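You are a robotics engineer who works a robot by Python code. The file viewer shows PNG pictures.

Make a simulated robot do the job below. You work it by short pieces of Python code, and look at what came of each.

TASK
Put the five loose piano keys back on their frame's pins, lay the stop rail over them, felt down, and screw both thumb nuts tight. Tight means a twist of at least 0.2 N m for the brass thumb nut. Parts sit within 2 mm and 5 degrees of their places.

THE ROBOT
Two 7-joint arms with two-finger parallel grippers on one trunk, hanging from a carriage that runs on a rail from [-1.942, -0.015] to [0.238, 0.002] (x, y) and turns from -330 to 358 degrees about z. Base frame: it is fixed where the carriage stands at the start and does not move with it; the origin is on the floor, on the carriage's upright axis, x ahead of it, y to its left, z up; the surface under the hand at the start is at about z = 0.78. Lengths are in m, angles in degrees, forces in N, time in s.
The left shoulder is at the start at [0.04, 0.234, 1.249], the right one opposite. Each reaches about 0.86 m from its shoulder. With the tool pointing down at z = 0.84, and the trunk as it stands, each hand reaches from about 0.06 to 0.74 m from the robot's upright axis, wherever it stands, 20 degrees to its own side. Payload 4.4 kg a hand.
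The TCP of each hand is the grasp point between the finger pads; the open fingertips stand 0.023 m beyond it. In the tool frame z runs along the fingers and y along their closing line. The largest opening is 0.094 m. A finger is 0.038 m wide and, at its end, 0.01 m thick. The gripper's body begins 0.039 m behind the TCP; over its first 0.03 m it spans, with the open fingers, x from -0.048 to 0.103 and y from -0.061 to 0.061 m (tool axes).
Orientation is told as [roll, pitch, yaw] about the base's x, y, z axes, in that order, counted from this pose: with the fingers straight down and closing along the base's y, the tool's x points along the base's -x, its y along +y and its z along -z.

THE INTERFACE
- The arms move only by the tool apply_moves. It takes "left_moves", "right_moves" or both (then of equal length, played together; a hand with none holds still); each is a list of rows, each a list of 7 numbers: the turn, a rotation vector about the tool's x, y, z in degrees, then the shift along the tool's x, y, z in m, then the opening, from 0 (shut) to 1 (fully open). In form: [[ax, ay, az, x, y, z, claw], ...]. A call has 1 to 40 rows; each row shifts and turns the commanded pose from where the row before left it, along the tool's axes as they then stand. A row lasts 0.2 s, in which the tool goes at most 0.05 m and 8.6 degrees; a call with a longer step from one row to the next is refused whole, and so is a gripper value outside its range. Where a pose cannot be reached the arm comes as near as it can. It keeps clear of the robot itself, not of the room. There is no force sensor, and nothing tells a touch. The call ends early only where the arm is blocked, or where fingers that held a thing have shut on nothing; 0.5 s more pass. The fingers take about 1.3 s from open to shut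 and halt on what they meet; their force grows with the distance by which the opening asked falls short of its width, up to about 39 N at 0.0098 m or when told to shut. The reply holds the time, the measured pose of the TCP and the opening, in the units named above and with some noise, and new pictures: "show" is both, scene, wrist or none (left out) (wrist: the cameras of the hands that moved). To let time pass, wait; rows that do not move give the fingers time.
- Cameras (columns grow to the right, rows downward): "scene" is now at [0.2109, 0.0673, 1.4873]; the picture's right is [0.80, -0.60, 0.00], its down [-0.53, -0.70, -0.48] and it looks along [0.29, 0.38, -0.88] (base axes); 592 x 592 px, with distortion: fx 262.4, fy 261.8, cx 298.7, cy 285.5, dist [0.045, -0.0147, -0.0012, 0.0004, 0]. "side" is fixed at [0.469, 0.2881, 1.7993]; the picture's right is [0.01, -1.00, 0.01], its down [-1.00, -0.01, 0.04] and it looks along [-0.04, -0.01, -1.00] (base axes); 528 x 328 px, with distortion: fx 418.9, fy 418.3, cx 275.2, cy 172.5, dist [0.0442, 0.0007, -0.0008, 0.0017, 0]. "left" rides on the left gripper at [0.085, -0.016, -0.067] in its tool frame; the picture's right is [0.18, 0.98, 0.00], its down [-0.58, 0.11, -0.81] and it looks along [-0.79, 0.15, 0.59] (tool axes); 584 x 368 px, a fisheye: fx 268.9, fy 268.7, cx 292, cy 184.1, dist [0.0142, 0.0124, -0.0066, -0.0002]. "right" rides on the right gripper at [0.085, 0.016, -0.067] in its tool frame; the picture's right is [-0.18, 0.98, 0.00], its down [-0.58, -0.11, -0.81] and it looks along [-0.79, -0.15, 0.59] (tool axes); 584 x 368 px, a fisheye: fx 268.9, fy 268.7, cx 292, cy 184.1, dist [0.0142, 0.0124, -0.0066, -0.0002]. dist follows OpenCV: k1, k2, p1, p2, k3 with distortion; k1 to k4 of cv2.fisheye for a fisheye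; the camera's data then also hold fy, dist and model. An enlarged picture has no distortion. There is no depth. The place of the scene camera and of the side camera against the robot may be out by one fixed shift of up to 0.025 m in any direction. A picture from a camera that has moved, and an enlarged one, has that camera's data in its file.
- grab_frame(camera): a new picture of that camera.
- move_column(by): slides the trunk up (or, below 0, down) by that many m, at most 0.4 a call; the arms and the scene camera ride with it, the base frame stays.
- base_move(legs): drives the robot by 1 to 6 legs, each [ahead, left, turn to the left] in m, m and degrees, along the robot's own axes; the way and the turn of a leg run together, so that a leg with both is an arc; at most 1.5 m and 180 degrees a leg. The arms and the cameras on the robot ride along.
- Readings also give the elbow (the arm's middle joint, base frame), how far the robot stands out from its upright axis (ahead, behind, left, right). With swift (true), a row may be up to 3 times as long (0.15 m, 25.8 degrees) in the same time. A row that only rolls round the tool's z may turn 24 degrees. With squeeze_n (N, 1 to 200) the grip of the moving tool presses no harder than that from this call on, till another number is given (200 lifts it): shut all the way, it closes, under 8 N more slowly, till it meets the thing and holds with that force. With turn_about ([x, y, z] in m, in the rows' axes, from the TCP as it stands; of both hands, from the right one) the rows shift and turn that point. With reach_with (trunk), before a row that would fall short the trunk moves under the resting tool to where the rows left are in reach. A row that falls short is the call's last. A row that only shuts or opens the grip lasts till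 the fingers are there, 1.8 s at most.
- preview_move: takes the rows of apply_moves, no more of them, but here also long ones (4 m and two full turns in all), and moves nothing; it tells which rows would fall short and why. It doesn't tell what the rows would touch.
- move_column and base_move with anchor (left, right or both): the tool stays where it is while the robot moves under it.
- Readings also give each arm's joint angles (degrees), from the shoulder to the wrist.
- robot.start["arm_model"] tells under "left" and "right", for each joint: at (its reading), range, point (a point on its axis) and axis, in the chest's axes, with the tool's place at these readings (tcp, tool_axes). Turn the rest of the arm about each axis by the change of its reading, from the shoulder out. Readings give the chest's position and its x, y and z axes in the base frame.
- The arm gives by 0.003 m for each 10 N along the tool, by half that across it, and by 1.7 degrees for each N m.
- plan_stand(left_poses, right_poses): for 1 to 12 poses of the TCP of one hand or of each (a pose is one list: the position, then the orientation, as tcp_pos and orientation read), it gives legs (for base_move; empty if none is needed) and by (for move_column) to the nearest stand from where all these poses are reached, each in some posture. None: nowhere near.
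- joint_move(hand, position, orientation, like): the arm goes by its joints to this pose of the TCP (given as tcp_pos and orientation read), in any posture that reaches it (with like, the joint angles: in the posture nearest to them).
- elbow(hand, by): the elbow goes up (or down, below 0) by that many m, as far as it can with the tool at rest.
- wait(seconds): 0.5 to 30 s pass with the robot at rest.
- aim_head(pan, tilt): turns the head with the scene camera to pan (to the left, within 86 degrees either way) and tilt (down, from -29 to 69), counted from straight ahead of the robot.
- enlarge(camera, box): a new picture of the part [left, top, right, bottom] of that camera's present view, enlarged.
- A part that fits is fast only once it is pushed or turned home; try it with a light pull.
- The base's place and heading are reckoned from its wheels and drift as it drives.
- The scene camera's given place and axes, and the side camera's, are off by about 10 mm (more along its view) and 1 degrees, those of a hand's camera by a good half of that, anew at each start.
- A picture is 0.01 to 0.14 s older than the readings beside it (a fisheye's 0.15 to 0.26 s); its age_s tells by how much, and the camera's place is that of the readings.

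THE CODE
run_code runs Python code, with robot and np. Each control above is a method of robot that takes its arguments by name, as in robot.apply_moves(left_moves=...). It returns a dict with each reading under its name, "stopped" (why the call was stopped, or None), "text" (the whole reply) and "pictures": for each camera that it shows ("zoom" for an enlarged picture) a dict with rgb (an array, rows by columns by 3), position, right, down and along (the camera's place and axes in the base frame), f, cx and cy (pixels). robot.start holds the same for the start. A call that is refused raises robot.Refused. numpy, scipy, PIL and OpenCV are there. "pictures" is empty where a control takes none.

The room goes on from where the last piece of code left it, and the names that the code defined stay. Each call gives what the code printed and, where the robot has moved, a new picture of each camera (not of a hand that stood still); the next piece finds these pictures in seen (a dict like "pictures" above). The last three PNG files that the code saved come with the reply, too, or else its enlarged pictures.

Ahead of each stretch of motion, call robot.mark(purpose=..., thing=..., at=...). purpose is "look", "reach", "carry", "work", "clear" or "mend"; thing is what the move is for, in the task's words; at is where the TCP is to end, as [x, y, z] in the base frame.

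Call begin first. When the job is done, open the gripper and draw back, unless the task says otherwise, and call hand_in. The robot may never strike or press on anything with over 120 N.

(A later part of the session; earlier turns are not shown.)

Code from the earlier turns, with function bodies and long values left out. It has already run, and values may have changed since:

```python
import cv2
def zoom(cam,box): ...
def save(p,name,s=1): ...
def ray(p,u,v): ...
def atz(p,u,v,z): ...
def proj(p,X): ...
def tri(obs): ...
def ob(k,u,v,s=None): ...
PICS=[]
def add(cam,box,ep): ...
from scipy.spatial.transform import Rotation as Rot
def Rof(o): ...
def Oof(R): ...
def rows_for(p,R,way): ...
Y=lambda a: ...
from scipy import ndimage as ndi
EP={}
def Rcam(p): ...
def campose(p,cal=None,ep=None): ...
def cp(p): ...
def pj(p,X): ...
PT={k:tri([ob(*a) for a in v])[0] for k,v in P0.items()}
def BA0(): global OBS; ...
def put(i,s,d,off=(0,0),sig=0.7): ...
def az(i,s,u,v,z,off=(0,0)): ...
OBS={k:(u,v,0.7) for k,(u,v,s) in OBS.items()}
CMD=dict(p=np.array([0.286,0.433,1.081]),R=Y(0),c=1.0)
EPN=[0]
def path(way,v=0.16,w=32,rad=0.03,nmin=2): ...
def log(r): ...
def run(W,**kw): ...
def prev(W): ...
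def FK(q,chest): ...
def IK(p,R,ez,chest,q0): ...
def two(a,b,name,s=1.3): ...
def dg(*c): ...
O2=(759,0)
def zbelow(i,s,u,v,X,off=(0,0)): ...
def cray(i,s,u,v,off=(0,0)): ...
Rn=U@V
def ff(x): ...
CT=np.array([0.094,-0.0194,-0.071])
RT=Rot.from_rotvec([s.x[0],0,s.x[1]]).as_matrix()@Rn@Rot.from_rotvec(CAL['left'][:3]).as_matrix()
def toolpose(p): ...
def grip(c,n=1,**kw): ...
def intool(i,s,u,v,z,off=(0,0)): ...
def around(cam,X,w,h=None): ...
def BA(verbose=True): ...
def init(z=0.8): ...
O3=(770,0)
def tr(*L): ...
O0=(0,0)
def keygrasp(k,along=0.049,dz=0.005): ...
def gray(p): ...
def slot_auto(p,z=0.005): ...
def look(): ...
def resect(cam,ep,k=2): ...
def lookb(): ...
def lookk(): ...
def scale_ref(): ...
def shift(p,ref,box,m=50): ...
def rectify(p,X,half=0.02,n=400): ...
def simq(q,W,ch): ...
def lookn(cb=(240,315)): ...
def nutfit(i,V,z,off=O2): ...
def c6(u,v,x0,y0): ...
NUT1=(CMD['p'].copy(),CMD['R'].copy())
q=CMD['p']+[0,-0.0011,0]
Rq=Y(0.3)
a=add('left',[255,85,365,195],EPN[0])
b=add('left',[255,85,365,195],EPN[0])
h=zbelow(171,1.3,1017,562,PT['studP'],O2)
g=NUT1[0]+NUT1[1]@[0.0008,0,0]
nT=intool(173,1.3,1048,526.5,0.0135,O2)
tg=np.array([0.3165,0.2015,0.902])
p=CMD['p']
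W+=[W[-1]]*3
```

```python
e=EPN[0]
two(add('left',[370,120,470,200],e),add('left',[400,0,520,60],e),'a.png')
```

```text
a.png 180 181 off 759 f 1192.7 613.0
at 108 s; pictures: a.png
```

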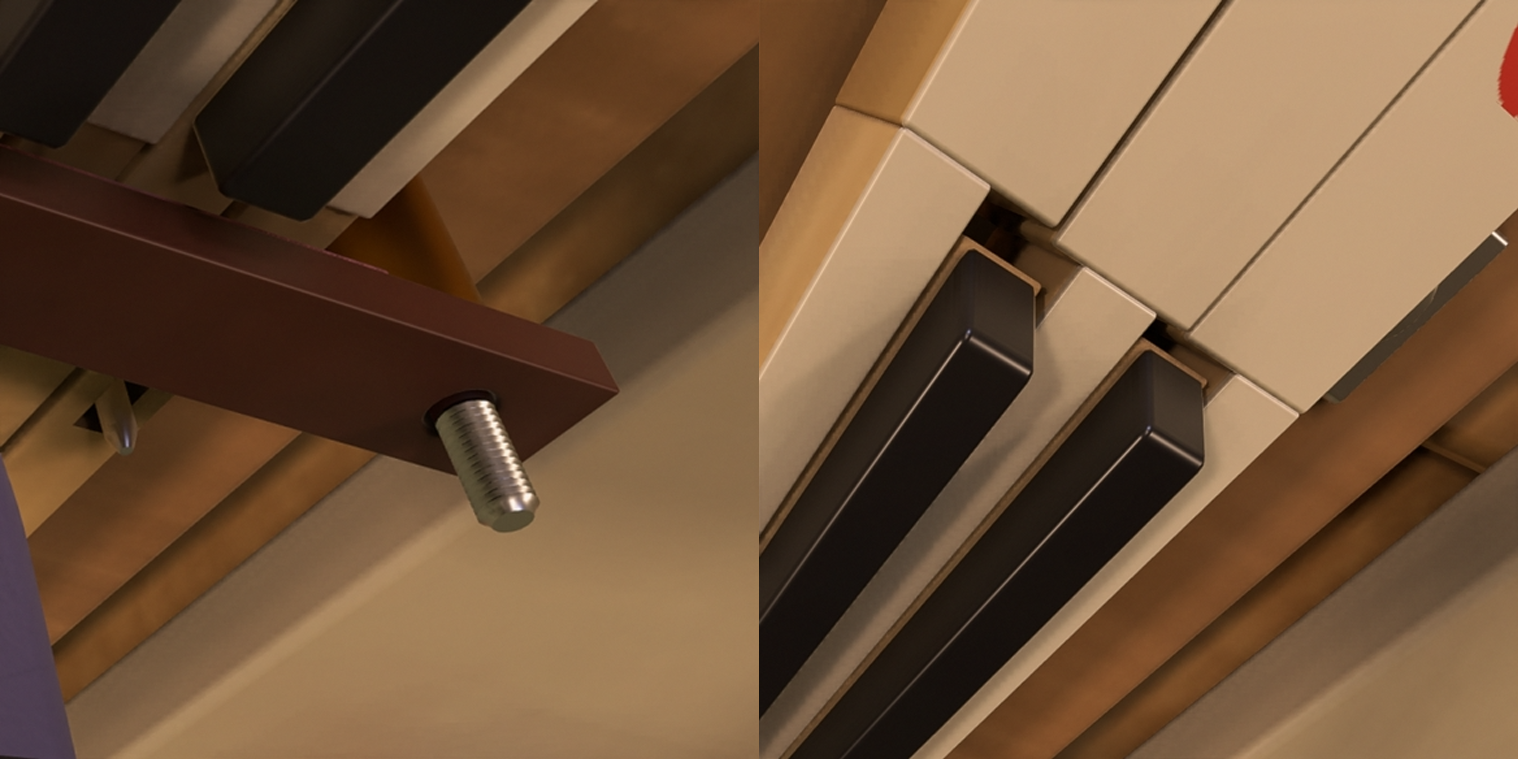

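```python
PT['thP']=np.array([*PT['studP'][:2],0.854]); PT['thM']=np.array([*PT['studM'][:2],0.854])
put(180,1.3,dict(studM=(513,521),tC=(126,451)),sig=1); put(176,1.3,dict(tD=(607,525)),sig=1)
put(181,1.3,dict(nEo=(904,126),nE=(990,187),nDp=(1086,266),nDm=(1156,316),nC=(1237,373)),off=O2,sig=1.5)
put(177,1.3,dict(thP=(1045,240)),off=O2,sig=2)
resect('left',46)
t,R=toolpose(PICS[177]); print(t,Oof(R),'stud in tool',R.T@(PT['studP']-t),'nut bottom',t+R@[nT[0],nT[1],0.0265],PT['studP'])
print(pj(PICS[177],[PT['thP'],PT['thP']+[0,0,.008]])*1.3+[759,0])
```

```text
resect left 46 [-0.7   0.01 -0.52] [ 0.58  0.38 -0.55] max 68.6
[0.3149 0.2024 0.8996] [ 0.1333  0.66   99.3674] stud in tool [0.0006 0.0012 0.0302] nut bottom [0.3153 0.2015 0.8731] [0.3139 0.2012 0.8694]
[[1062.0052  242.4532]
 [1063.3858  305.9911]]
at 108 s; pictures: none, as the robot has not moved
```

```python
EP[('left',46)]=np.zeros(6)
for i in(176,180): print(i,{k:(pj(PICS[i],PT[k])[0]*1.3).round(0) for k in('tC','tD','tCs','studM')})
del OBS[('tD',176)]
resect('left',46)
t,R=toolpose(PICS[177]); print(t,Oof(R),'stud in tool',R.T@(PT['studP']-t),'nut bottom',t+R@[nT[0],nT[1],0.0265],PT['studP'])
print(pj(PICS[177],[PT['thP'],PT['thP']+[0,0,.008]])*1.3+[759,0])
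```

```text
176 {'tC': array([606., 521.]), 'tD': array([512., 496.]), 'tCs': array([522., 549.]), 'studM': array([786., 553.])}
180 {'tC': array([126., 438.]), 'tD': array([-74., 384.]), 'tCs': array([-54., 498.]), 'studM': array([511., 506.])}
resect left 46 [-0.27  0.03 -0.12] [-0.56  0.05 -1.56] max 1.5
[0.3132 0.2023 0.8993] [ 0.0746  0.2305 99.7633] stud in tool [ 0.0011 -0.0005  0.0298] nut bottom [0.3135 0.2017 0.8728] [0.3139 0.2012 0.8694]
[[1043.5892  236.4523]
 [1044.1046  300.7517]]
at 108 s; pictures: none, as the robot has not moved
```

```python
p=CMD['p']+[0.0004,-0.0005,0]
W=path([(p+[0,0,-0.001],CMD['R'],0),(p+[0,0,-0.0068],CMD['R'],0)],v=0.01,rad=0.001); W+=[W[-1]]*2; print(len(W))
run(W,squeeze_n=20)
def looks():
    e=EPN[0]; a=add('left',[255,85,365,195],e); b=add('left',[370,120,470,200],e); two(a,b,'a.png'); return a,b
looks();
```

```text
7
ep 47 t 109.1 stopped None tcp [0.3172, 0.2012, 0.8949] [-0.1, 0.1, 100.1] gap 0.0248 cmd [0.3169 0.201  0.8952] [  0.   0. 100.] 
  q [8.5, 38.0, -40.5, 126.7, 35.1, -103.7, 153.3] elbow [0.1104, 0.4495, 1.0043] chest [-0.0003, -0.0002, 1.3039]
{"left joints allow a turn about the tool's z of": [360.0, -40.0]}
a.png 182 183 off 759 f 1336.5 1192.7
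at 109 s; pictures: scene, left, side, a.png
```

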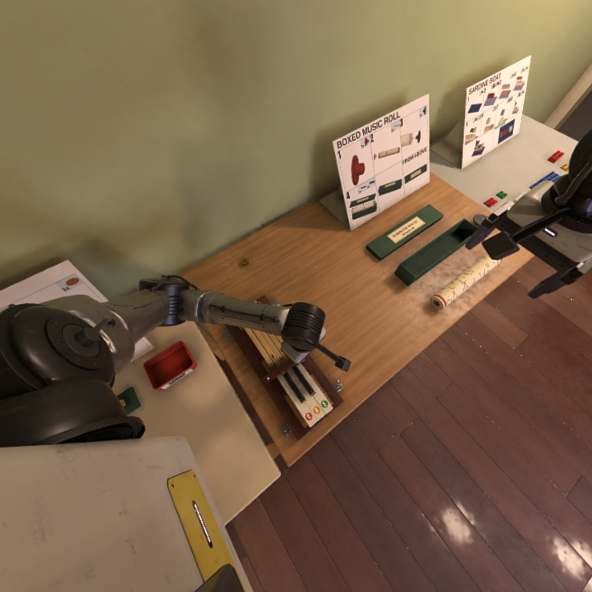

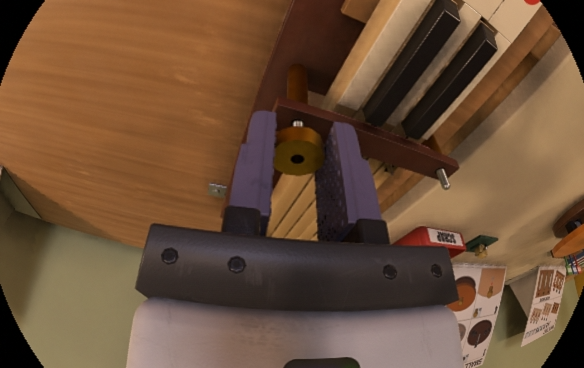

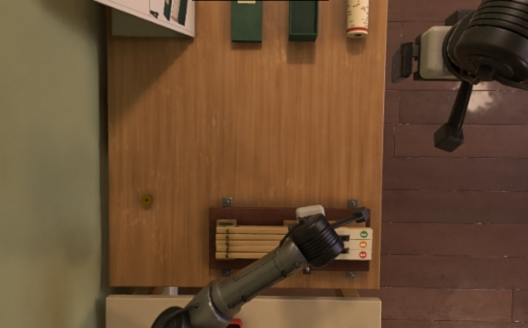

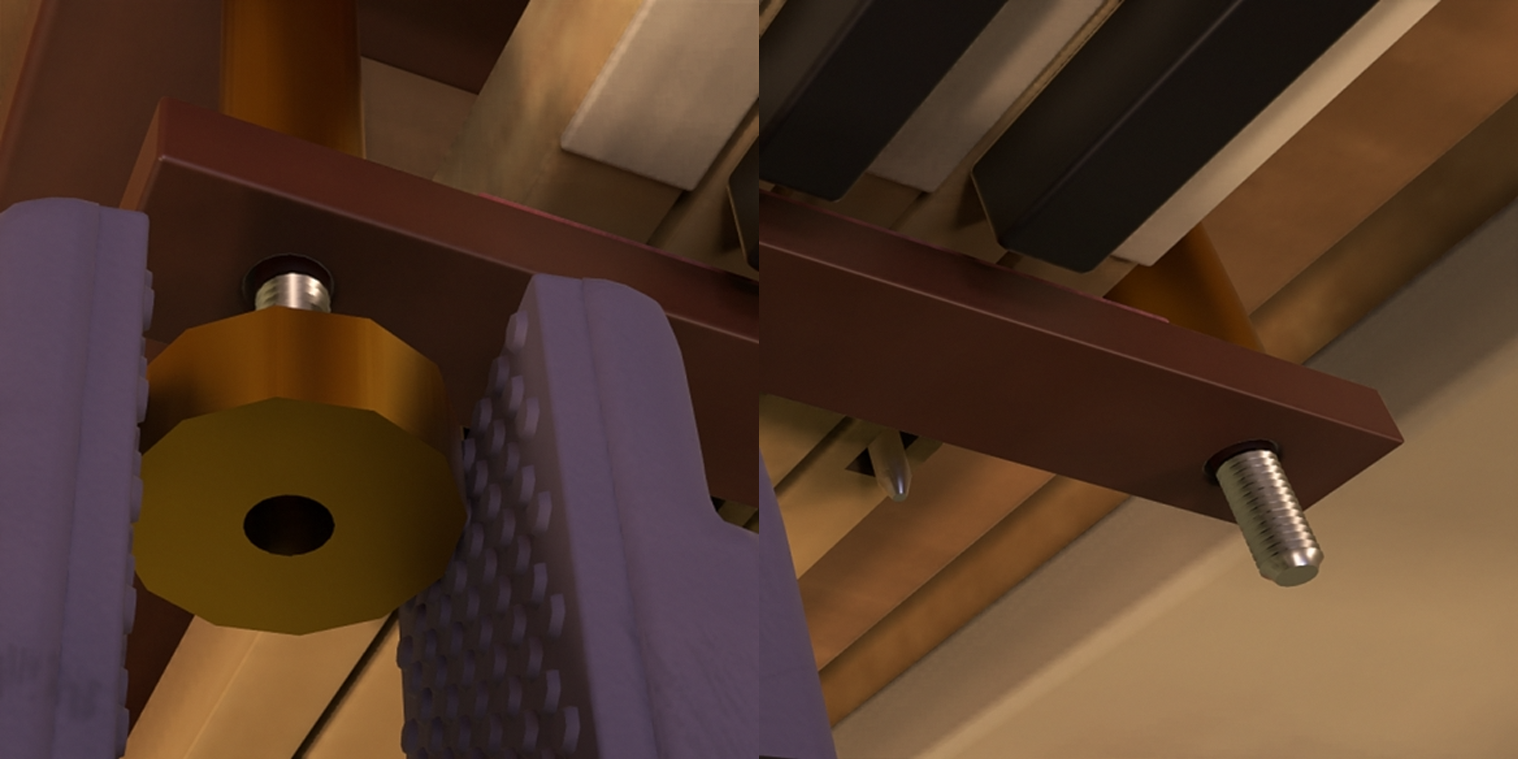

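```python
def camz(p): return p['position'][2]
z0=camz(PICS[182]); c0=CMD['p'][2]
W=path([(CMD['p']+[0,0,-0.003],CMD['R'],0)],v=0.008); W+=[W[-1]]*2
run(W); a,b=looks(); print('cam dz',camz(a)-z0,'cmd dz',CMD['p'][2]-c0,shift(a,PICS[182],(100,60,260,150)))
```

```text
ep 48 t 110.4 stopped None tcp [0.3176, 0.2011, 0.8918] [-0.1, 0.1, 100.1] gap 0.0248 cmd [0.3169 0.201  0.8922] [  0.   0. 100.] 
  q [8.3, 37.9, -40.6, 126.3, 34.8, -103.3, 153.1] elbow [0.105, 0.4519, 1.0029] chest [-0.0003, -0.0002, 1.3039]
{"left joints allow a turn about the tool's z of": [360.0, -40.0]}
a.png 184 185 off 759 f 1336.5 1192.7
cam dz -0.0035000000000000586 cmd dz -0.0030000000000000027 (0, 17, 0.96)
at 110 s; pictures: scene, left, side, a.png
```

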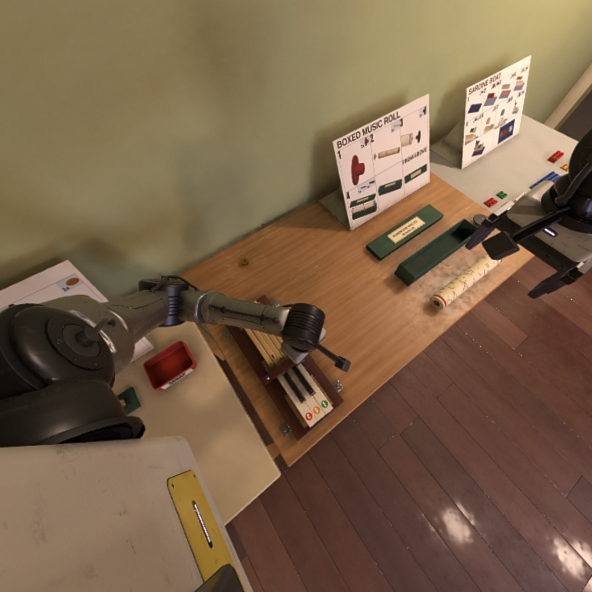

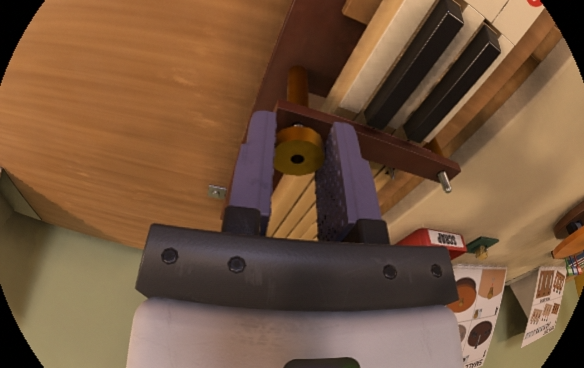

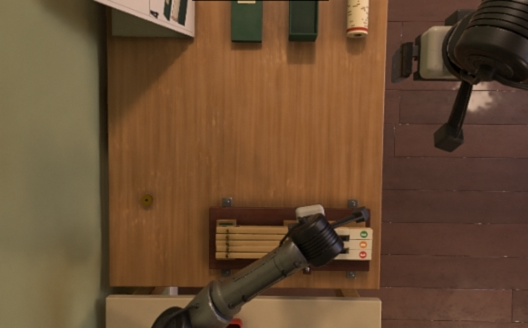

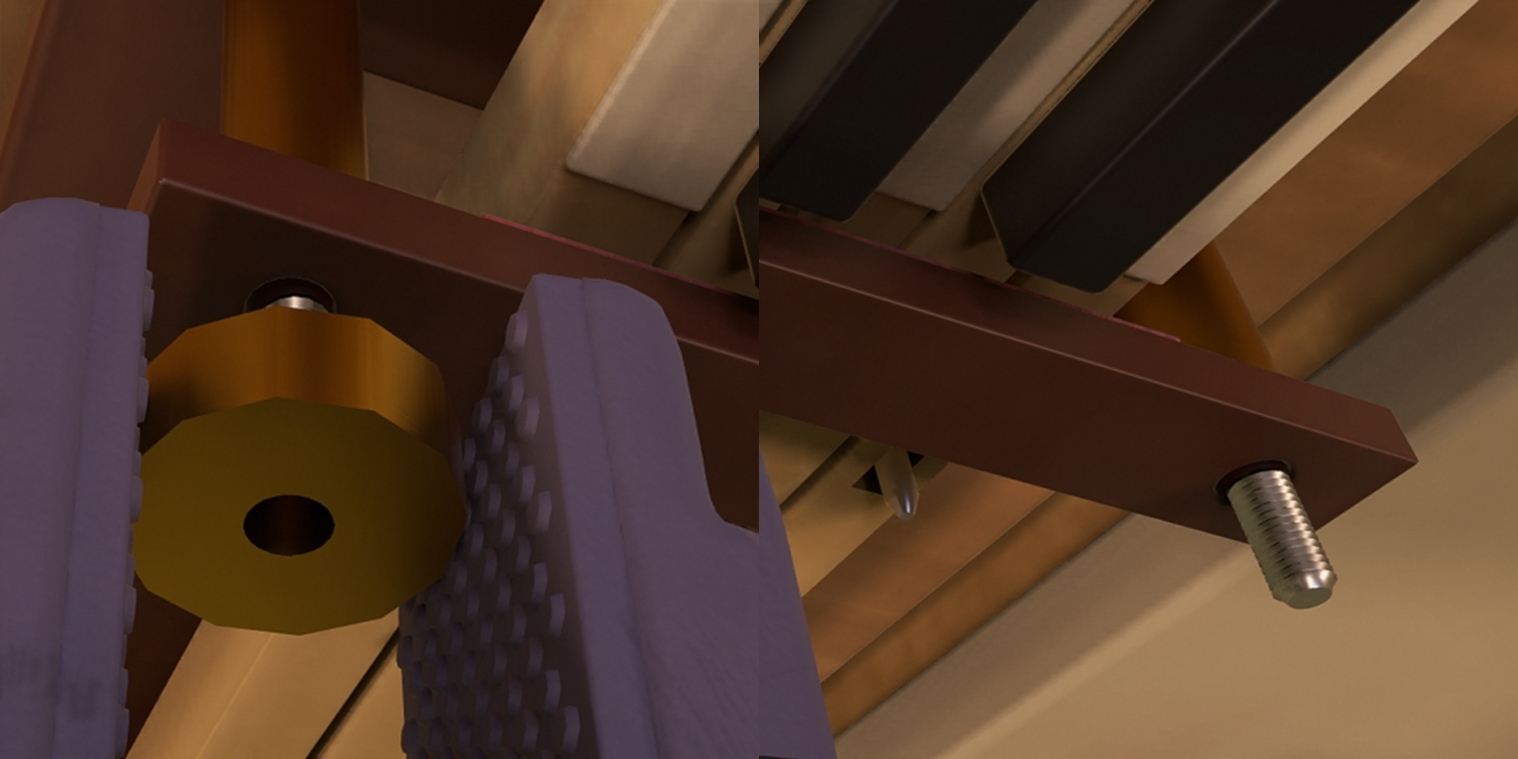

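```python
prevp=PICS[184]
for n in range(2):
    W=path([(CMD['p']+[0,0,-0.003],CMD['R'],0)],v=0.008); W+=[W[-1]]*2
    run(W); a,b=looks(); sh=shift(a,prevp,(100,70,260,165)); print('cam dz',camz(a)-z0,'cmd dz',CMD['p'][2]-c0,sh); prevp=a
    if sh[1]<14: break
```

```text
ep 49 t 111.7 stopped None tcp [0.3163, 0.2006, 0.8892] [-0.1, 0.1, 100.1] gap 0.0248 cmd [0.3169 0.201  0.8892] [  0.   0. 100.] 
  q [8.1, 37.8, -40.8, 126.0, 34.5, -102.9, 153.0] elbow [0.1084, 0.4503, 1.0011] chest [-0.0003, -0.0002, 1.3039]
{"left joints allow a turn about the tool's z of": [360.0, -50.0]}
a.png 186 187 off 759 f 1336.5 1192.7
cam dz -0.007000000000000006 cmd dz -0.006000000000000005 (-9, 23, 0.87)
ep 50 t 113.0 stopped None tcp [0.3164, 0.2004, 0.8866] [0.0, 0.1, 100.1] gap 0.0248 cmd [0.3169 0.201  0.8862] [  0.   0. 100.] 
  q [8.0, 37.9, -40.8, 125.7, 34.4, -102.6, 152.8] elbow [0.1062, 0.4489, 1.0016] chest [-0.0004, -0.0003, 1.3039]
{"left joints allow a turn about the tool's z of": [360.0, -50.0]}
a.png 188 189 off 759 f 1336.5 1192.7
cam dz -0.00880000000000003 cmd dz -0.009000000000000008 (2, 8, 0.97)
at 113 s; pictures: scene, left, side, a.png
```

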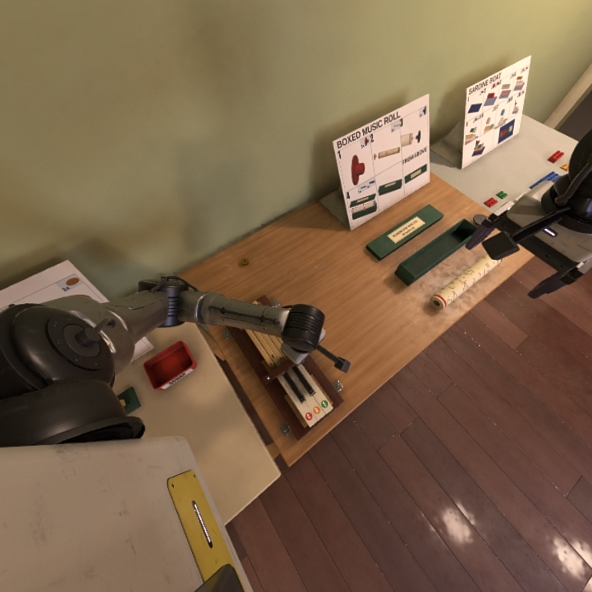

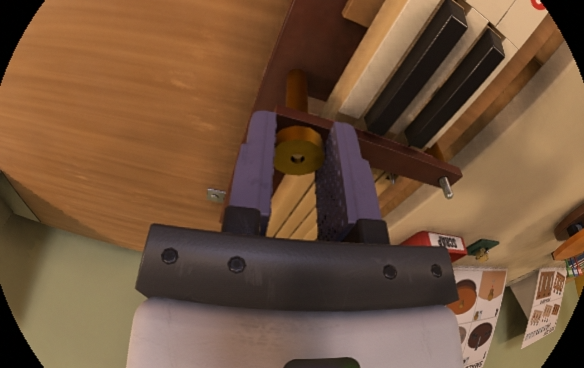

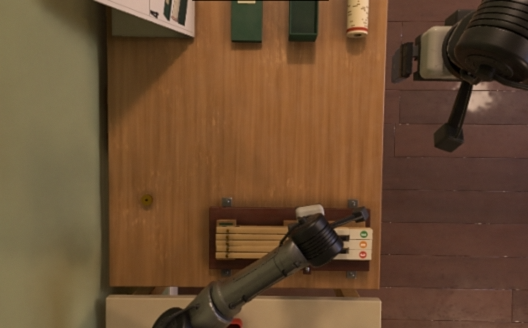

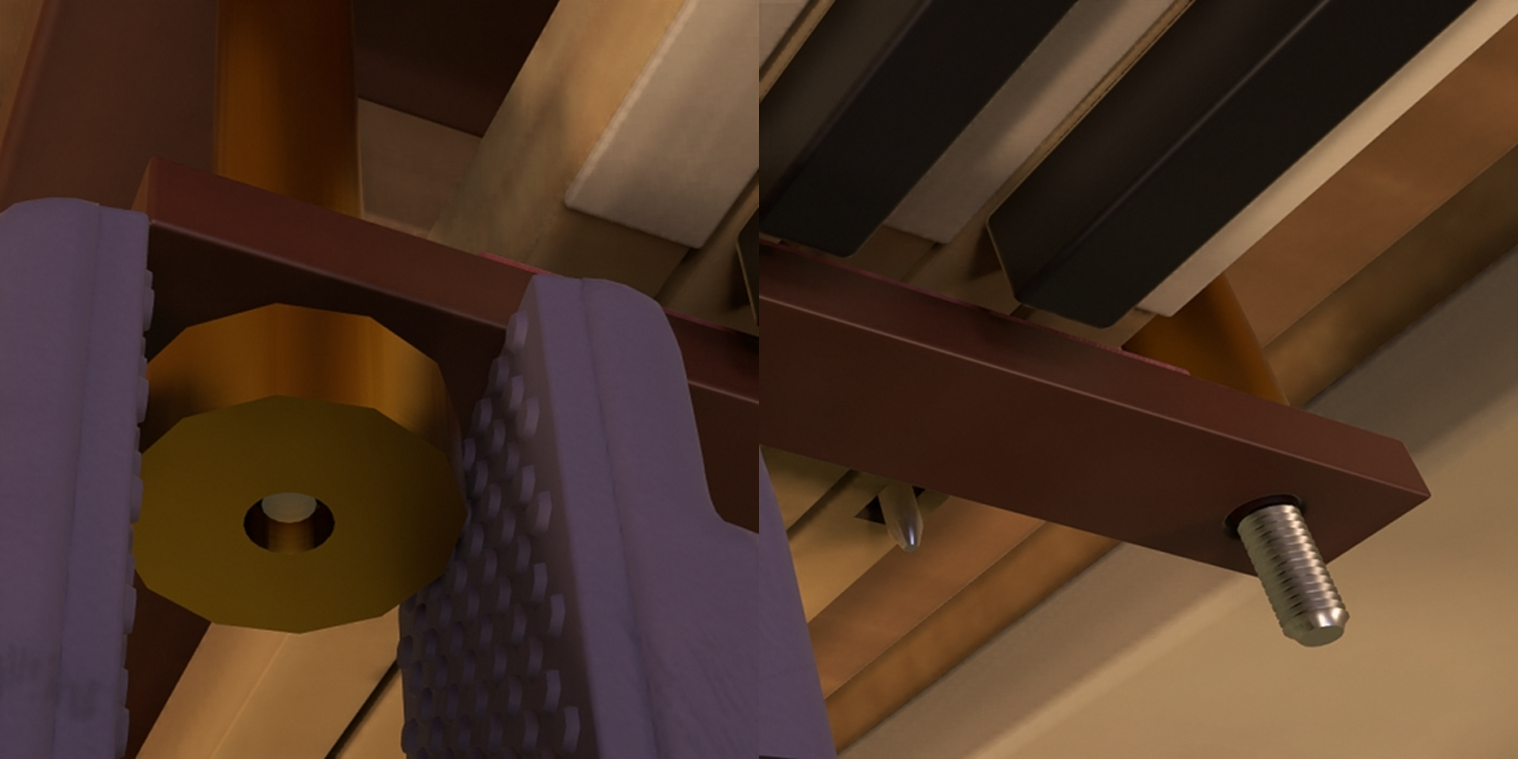

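```python
def rows_for(p,R,way):
    rows=[]
    for q,S,c in way:
        q=np.array(q,float)
        rows.append([*[round(float(x),7) for x in Rot.from_matrix(R.T@S).as_rotvec(degrees=True)],*[round(float(x),9) for x in R.T@(q-p)],float(c)]); p,R=q,S
    return rows
def roll(p,y0,y1,c,step=23.5):
    n=int(np.ceil(abs(y1-y0)/step+1)); w=np.ones(n); w[0]=w[-1]=.5; s=np.cumsum(w)/w.sum()
    return [(np.array(p),Y(y0+(y1-y0)*k),c) for k in s]
robot.mark(purpose='work',thing='first thumb nut',at=CMD['p'].tolist())
W=roll(CMD['p'],100,-200,0,18); W+=[W[-1]]*2; prev(W)
run(W); looks();
```

```text
every row is in reach
ep 51 t 117.1 stopped None tcp [0.317, 0.2008, 0.8866] [0.0, -0.2, 160.0] gap 0.0248 cmd [0.3169 0.201  0.8862] [  0.   0. 160.] 
  q [58.8, 50.2, -103.9, 125.5, 50.2, -73.3, -116.1] elbow [0.2593, 0.5017, 1.1597] chest [-0.0005, -0.0, 1.3034]
{"left joints allow a turn about the tool's z of": [80.0, -350.0]}
a.png 190 191 off 759 f 1336.5 1192.7
at 117 s; pictures: scene, left, side, a.png
```

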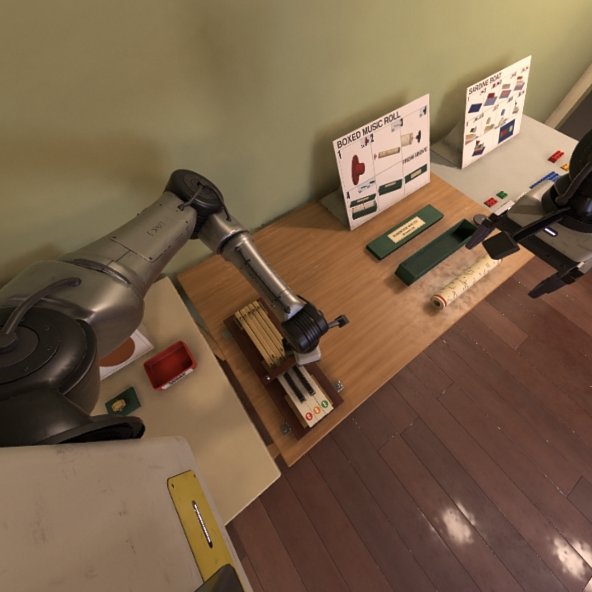

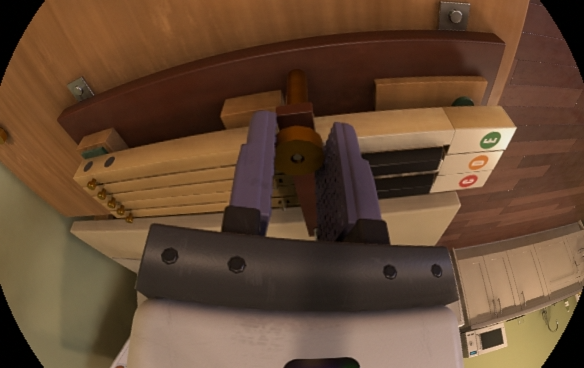

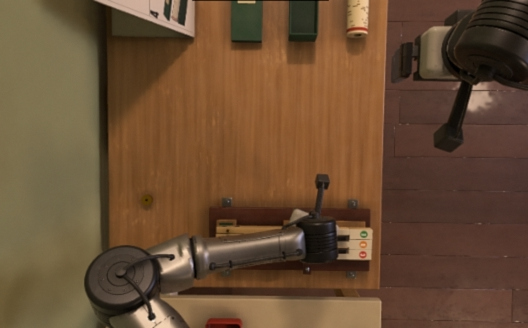

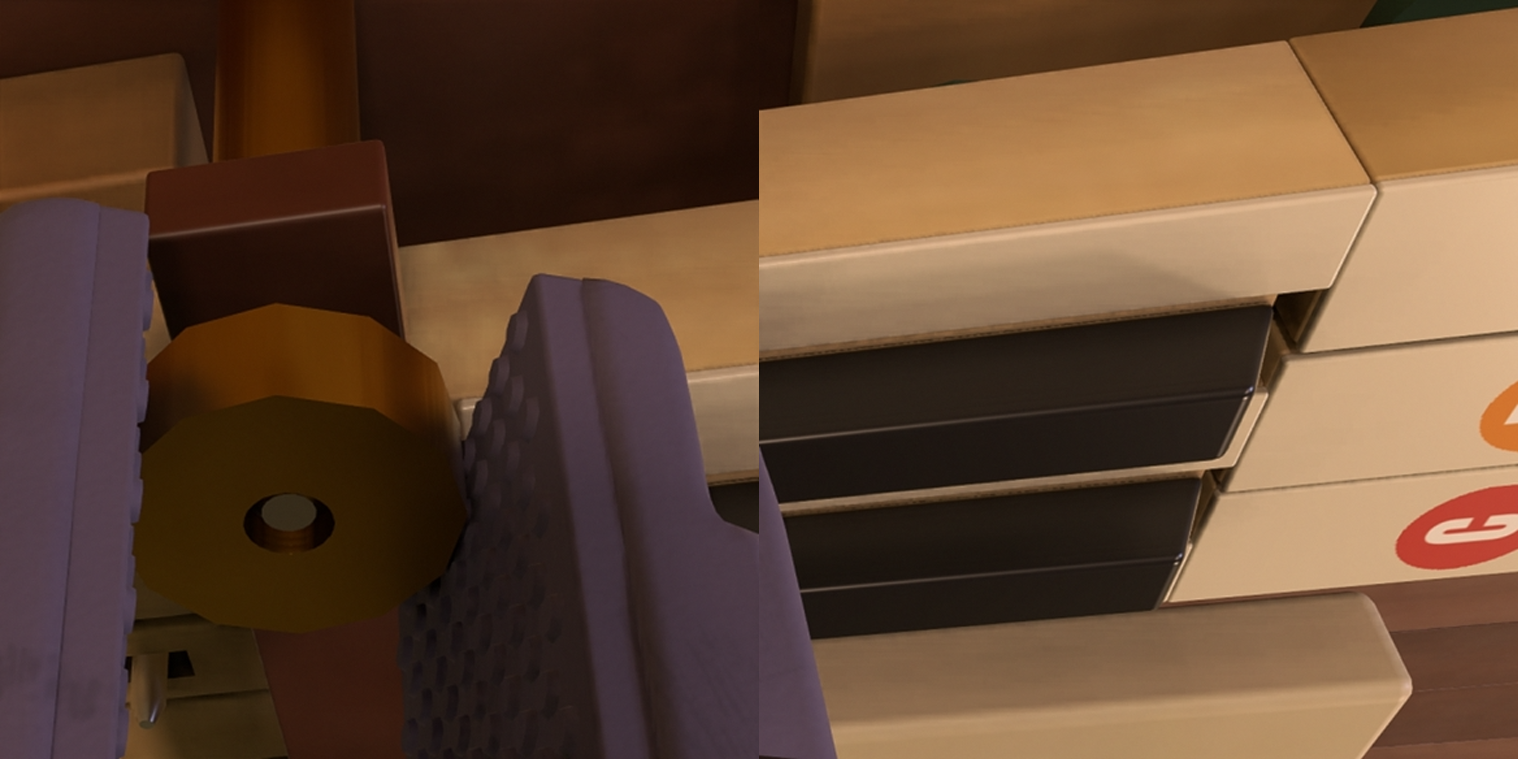

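```python
def cycle(y_now,y_a,y_b,dz,op=0.335):
    p=CMD['p'].copy(); q=p+[0,0,dz]
    W=[(p,Y(y_now),op)]+roll(p,y_now,y_a,op)+[(q,Y(y_a),op),(q,Y(y_a),0)]+roll(q,y_a,y_b,0,21)
    return W+[W[-1]]
W=cycle(-200,70,-230,0.0); print(len(W)); prev(W)
run(W,squeeze_n=15); a=add('left',[255,85,365,195],EPN[0]); two(PICS[190],a,'a.png')
```

```text
33
every row is in reach
ep 52 t 125.2 stopped None tcp [0.3168, 0.2008, 0.8862] [0.0, 0.0, 129.8] gap 0.0254 cmd [0.3169 0.201  0.8862] [  0.   0. 130.] 
  q [64.3, 49.2, -110.7, 125.7, 50.7, -70.0, -143.2] elbow [0.2757, 0.4991, 1.1775] chest [0.0008, -0.0001, 1.3041]
{"left joints allow a turn about the tool's z of": [50.0, -360.0]}
a.png 190 192 off 759 f 1336.5 1336.5
at 125 s; pictures: scene, left, side, a.png
```

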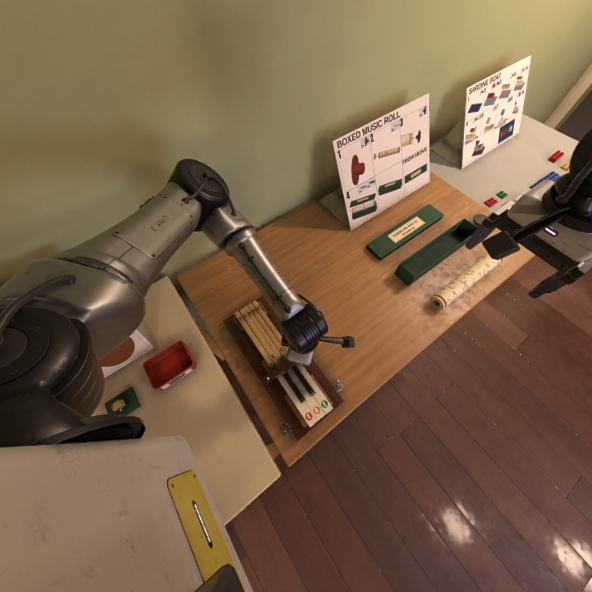

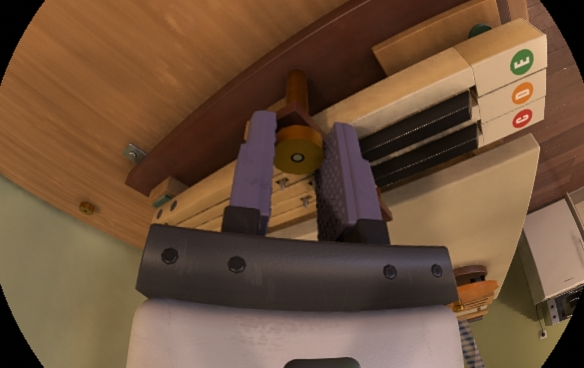

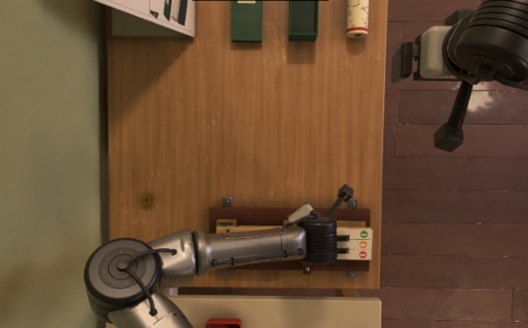

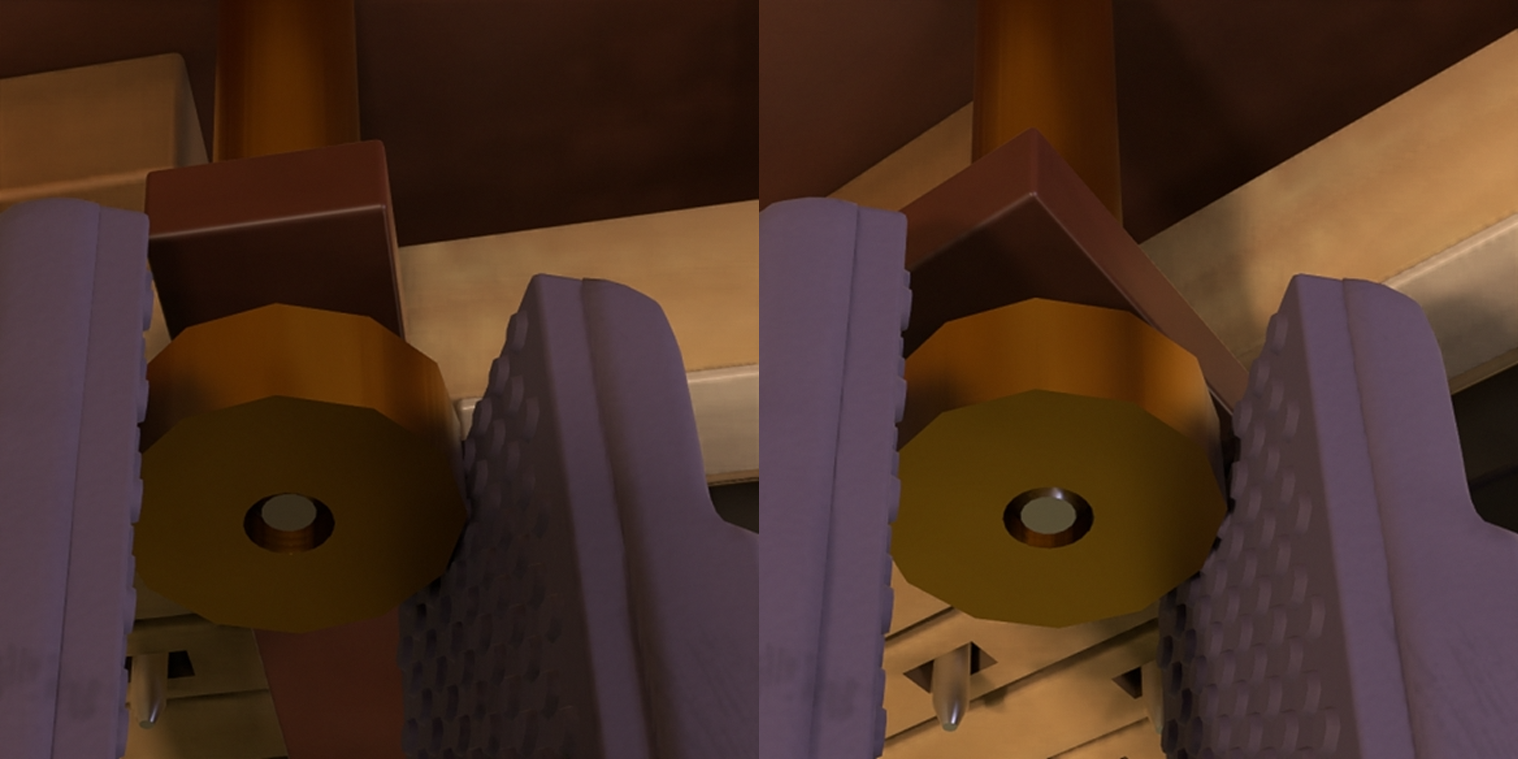

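```python
L=[]
for dz in(-0.001,-0.0008):
    W=cycle(-230,70,-230,dz)
    r=run(W); L.append(add('left',[255,85,365,195],EPN[0]))
    if r['stopped']: break
two(L[0],L[-1],'a.png')
```

```text
ep 53 t 133.8 stopped None tcp [0.3147, 0.2025, 0.8842] [0.1, 0.0, 129.9] gap 0.0237 cmd [0.3169 0.201  0.8852] [  0.   0. 130.] 
  q [64.5, 49.2, -111.3, 125.4, 50.7, -69.2, -143.3] elbow [0.2784, 0.4974, 1.1797] chest [-0.001, -0.0004, 1.3041]
{"left joints allow a turn about the tool's z of": [50.0, -360.0]}
ep 54 t 142.1 stopped None tcp [0.3158, 0.2015, 0.8846] [-0.1, -0.1, 130.1] gap 0.0249 cmd [0.3169 0.201  0.8844] [  0.   0. 130.] 
  q [64.9, 48.6, -111.8, 125.2, 50.6, -69.4, -142.5] elbow [0.2811, 0.4953, 1.1796] chest [-0.0009, 0.0, 1.3045]
{"left joints allow a turn about the tool's z of": [50.0, -360.0]}
a.png 193 194 off 759 f 1336.5 1336.5
at 142 s; pictures: scene, side, a.png
```

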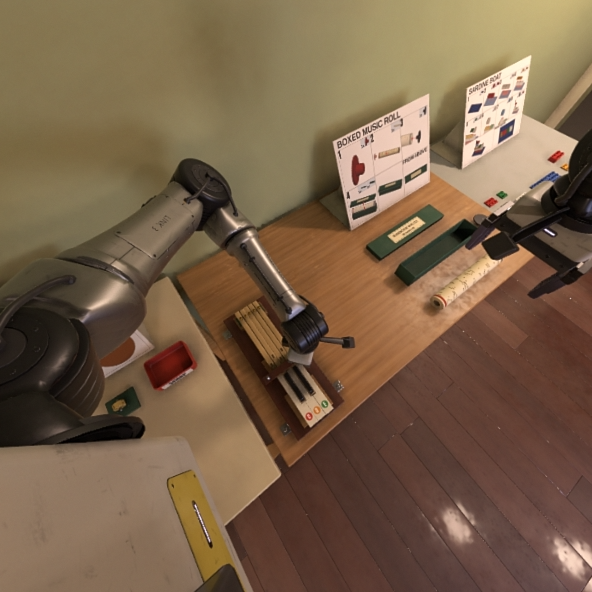

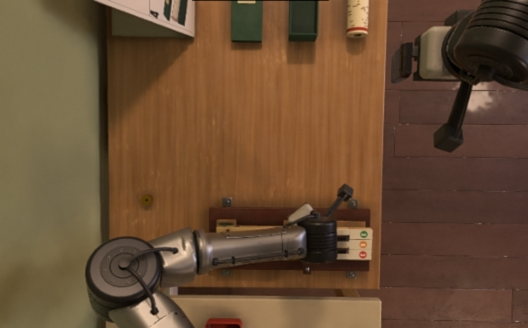

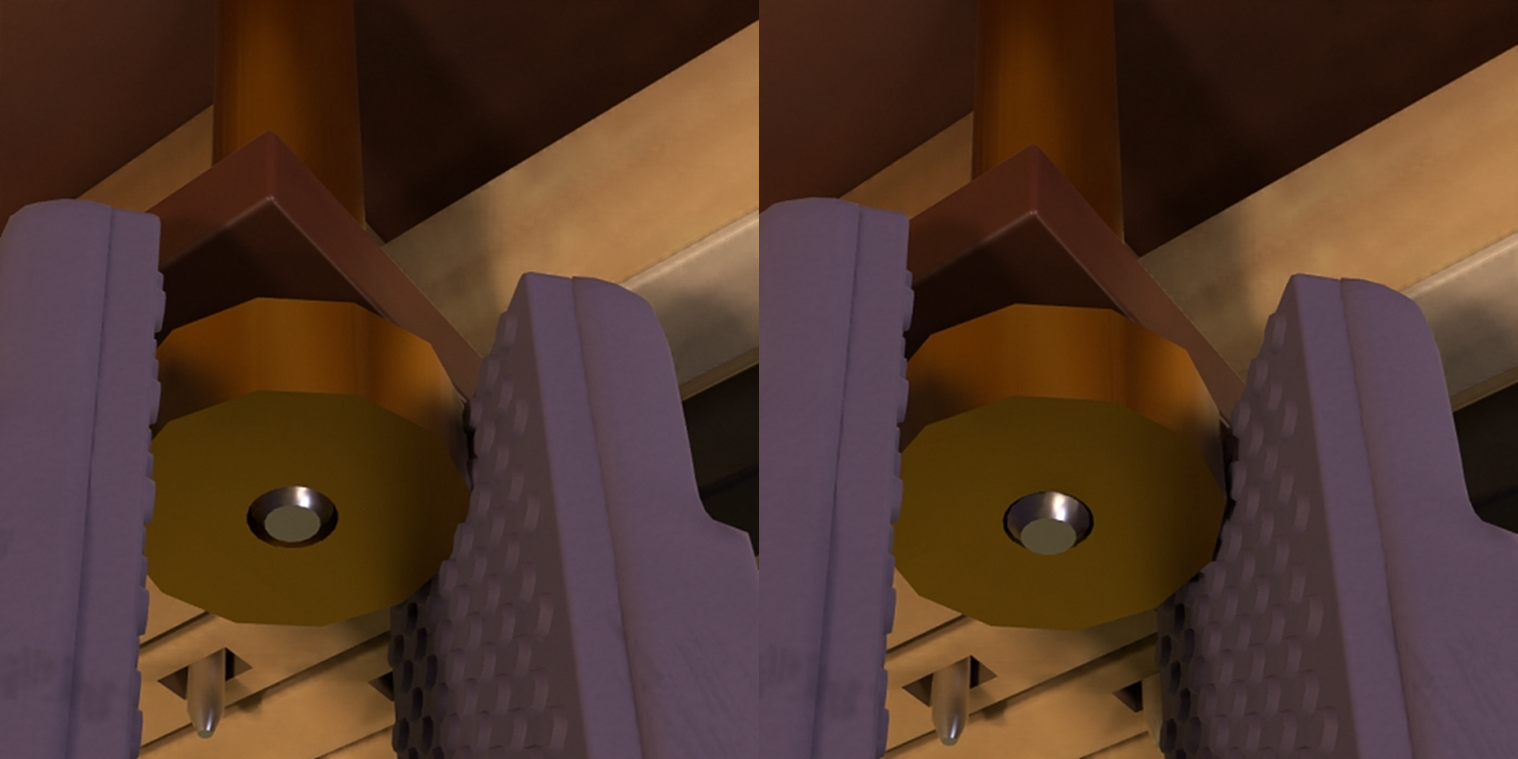

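```python
def wide(): return add('left',[420,20,560,150],EPN[0])
w0=wide()
r=run(cycle(-230,70,-230,-0.0006)); a=add('left',[255,85,365,195],EPN[0]); w1=wide()
two(L[-1],a,'a.png'); two(w0,w1,'b.png')
```

```text
ep 55 t 151.0 stopped None tcp [0.316, 0.201, 0.8837] [0.0, 0.2, 130.1] gap 0.0251 cmd [0.3169 0.201  0.8838] [  0.   0. 130.] 
  q [64.8, 48.7, -111.9, 125.1, 50.3, -69.0, -142.4] elbow [0.2811, 0.4953, 1.1796] chest [0.0012, 0.0001, 1.3053]
{"left joints allow a turn about the tool's z of": [50.0, -360.0]}
a.png 194 196 off 759 f 1336.5 1336.5
b.png 195 197 off 759 f 291.0 291.0
at 151 s; pictures: scene, side, a.png, b.png
```

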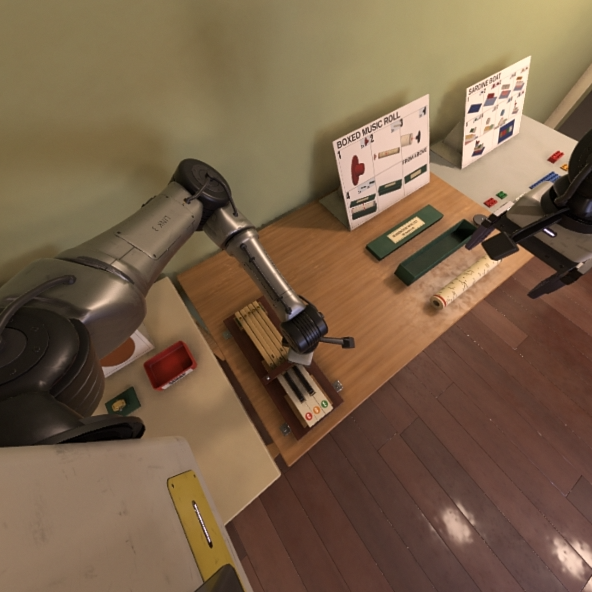

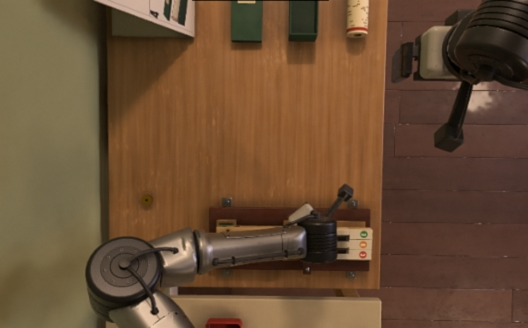

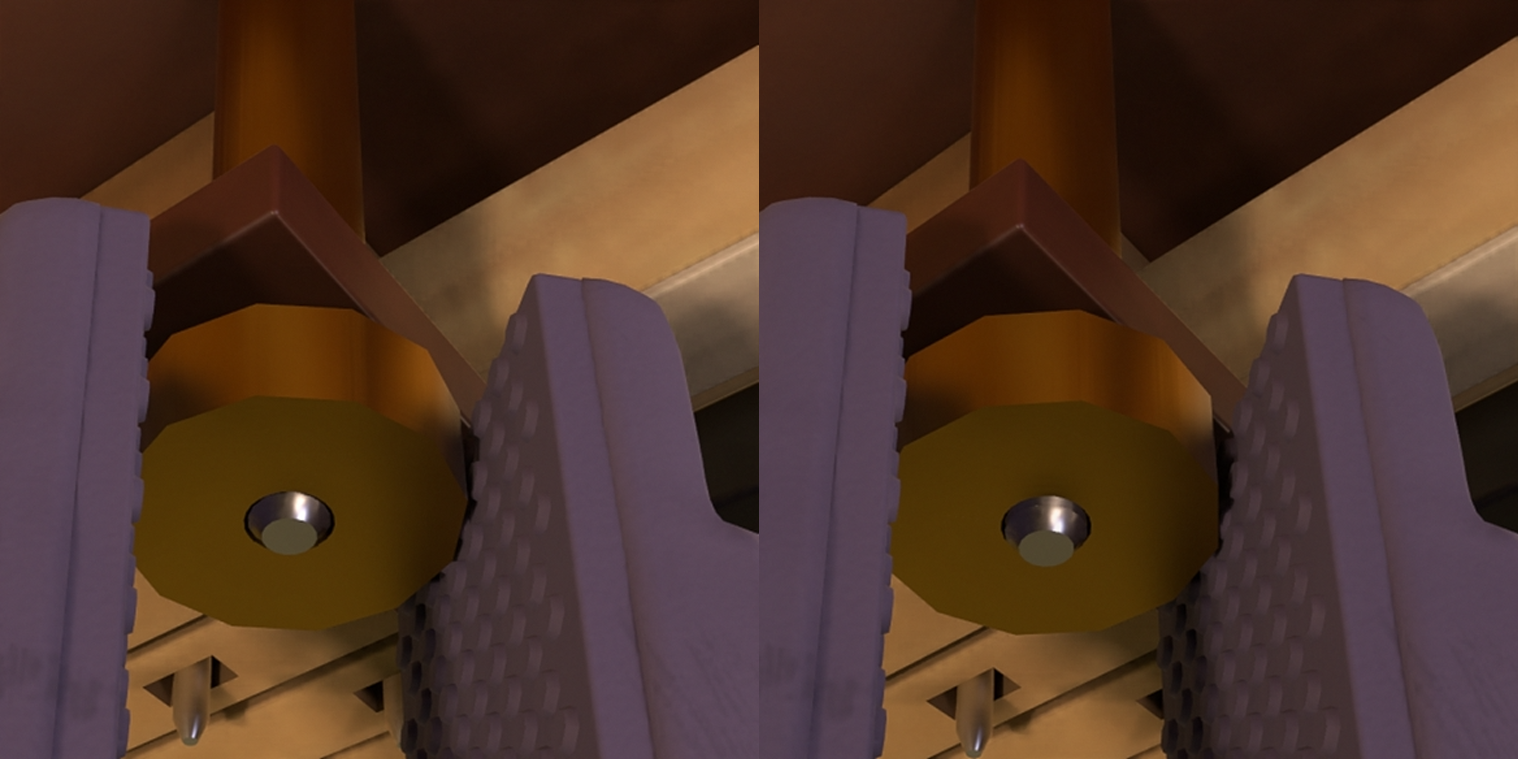

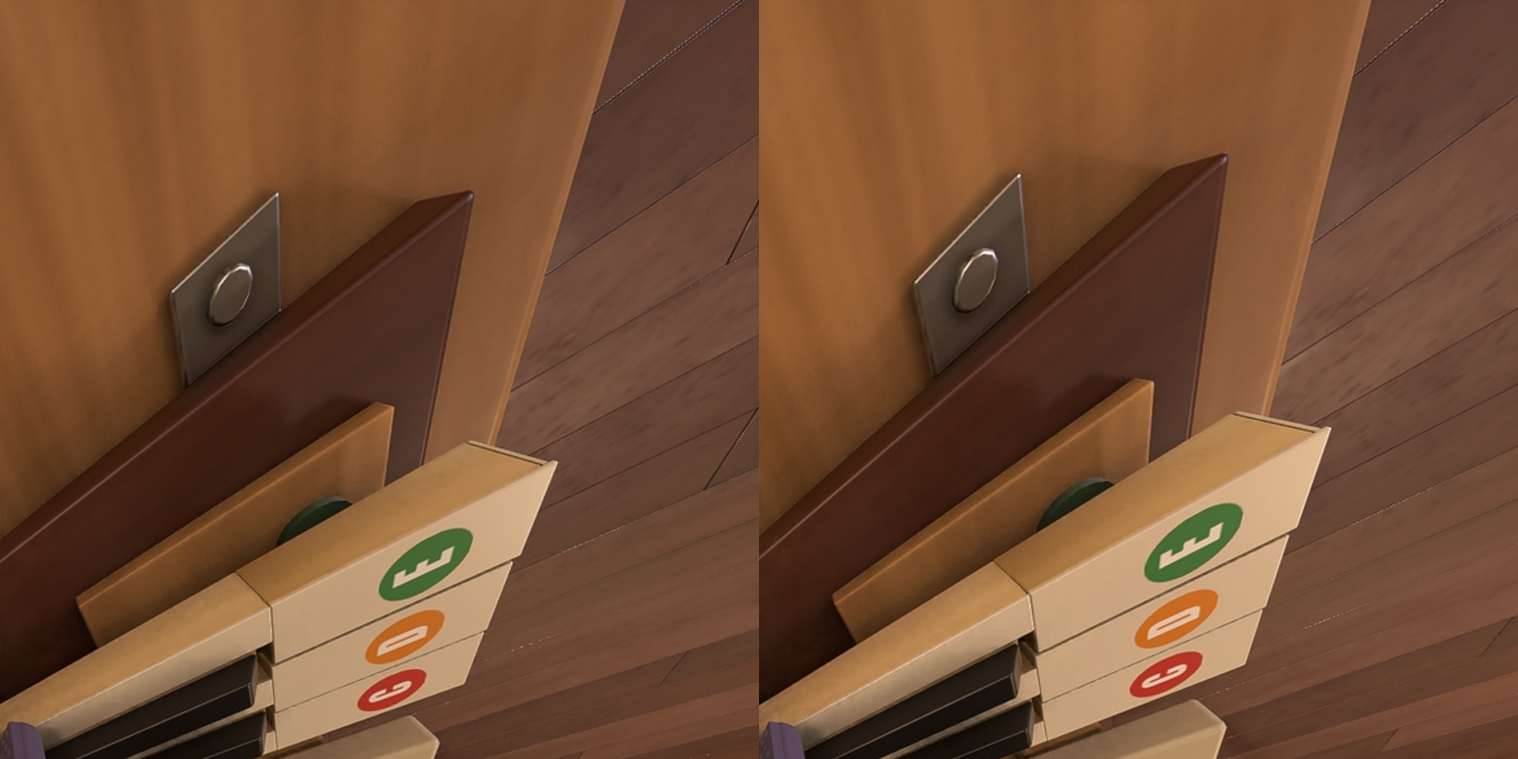

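```python
def nutangle(p,show=None):
    # rectify the nut's top in tool axes and fit the twelve corners of its rim
    n=400; g=np.linspace(-.02,.02,n); xx,yy=np.meshgrid(g,g,indexing='ij'); P=np.stack([xx.ravel(),yy.ravel(),np.full(n*n,.0135)],1)
    C=(P-CT)@RT; uv=np.stack([p['f']*C[:,0]/C[:,2]+p['cx'],p['f']*C[:,1]/C[:,2]+p['cy']],1).astype(np.float32).reshape(n,n,2)
    im=cv2.remap(np.ascontiguousarray(p['rgb']),uv[...,0],uv[...,1],cv2.INTER_CUBIC).astype(float)
    F=ndi.gaussian_filter((im[...,1]-im[...,2])/(im[...,0]+10),1.2)
    tt=np.linspace(.08,.92,10)
    def sc(x):
        a=np.radians(x[2])+np.arange(13)*np.pi/6; v=np.stack([np.cos(a),np.sin(a)],1); Q=(v[:-1,None]*(1-tt[:,None])+v[1:,None]*tt[:,None]).reshape(-1,2); Q=Q[np.abs(Q[:,1])<.85]
        f=lambda r:ndi.map_coordinates(F,(Q*r+x[:2]).T,order=1); return -np.mean(f(x[3]-1.2)-f(x[3]+1.2))
    from scipy.optimize import minimize
    st=sorted(((sc(np.array([cx,cy,a,131.])),cx,cy,a) for cx in range(185,231,3) for cy in range(191,210,3) for a in range(0,30,5)))[:4]
    b=min((minimize(sc,[cx,cy,a,131.],method='Powell') for _,cx,cy,a in st),key=lambda s:s.fun)
    return round(b.x[2]%30,1),((b.x[:2]-199.5)/10).round(2),round(b.x[3]/10,2)
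for i in(173,190,192,193,194,196): print(i,nutangle(PICS[i]))
p=CMD['p']
run([(p,Y(-230-k),0) for k in(4,8,12,16,20,20,20,20)])
a=add('left',[255,85,365,195],EPN[0]); print(nutangle(a)); two(PICS[196],a,'a.png')
FA=robot.grab_frame(camera='left')['pictures']['left']; wA=wide(); print(Oof(Rcam(a)@Rn.T))
```

```text
173 (np.float64(15.0), array([ 0.64, -0.27]), np.float64(13.02))
190 (np.float64(14.8), array([ 0.86, -0.31]), np.float64(12.96))
192 (np.float64(15.2), array([ 1.51, -0.4 ]), np.float64(12.88))
193 (np.float64(9.4), array([ 1.6 , -0.22]), np.float64(12.97))
194 (np.float64(8.6), array([ 1.07, -0.29]), np.float64(12.92))
196 (np.float64(0.1), array([ 0.52, -0.36]), np.float64(12.94))
ep 56 t 152.7 stopped None tcp [0.3157, 0.2004, 0.8843] [-0.1, 0.0, 110.0] gap 0.0237 cmd [0.3169 0.201  0.8838] [  0.   0. 110.] 
  q [68.2, 47.8, -116.0, 125.2, 50.7, -67.1, -160.7] elbow [0.2886, 0.4909, 1.1899] chest [0.0011, -0.0, 1.3053]
{"left joints allow a turn about the tool's z of": [30.0, -360.0]}
(np.float64(9.4), array([ 2.05, -0.56]), np.float64(12.78))
a.png 196 198 off 759 f 1336.5 1336.5
[ -0.1418   0.0242 110.0354]
at 153 s; pictures: scene, left, side, a.png
```

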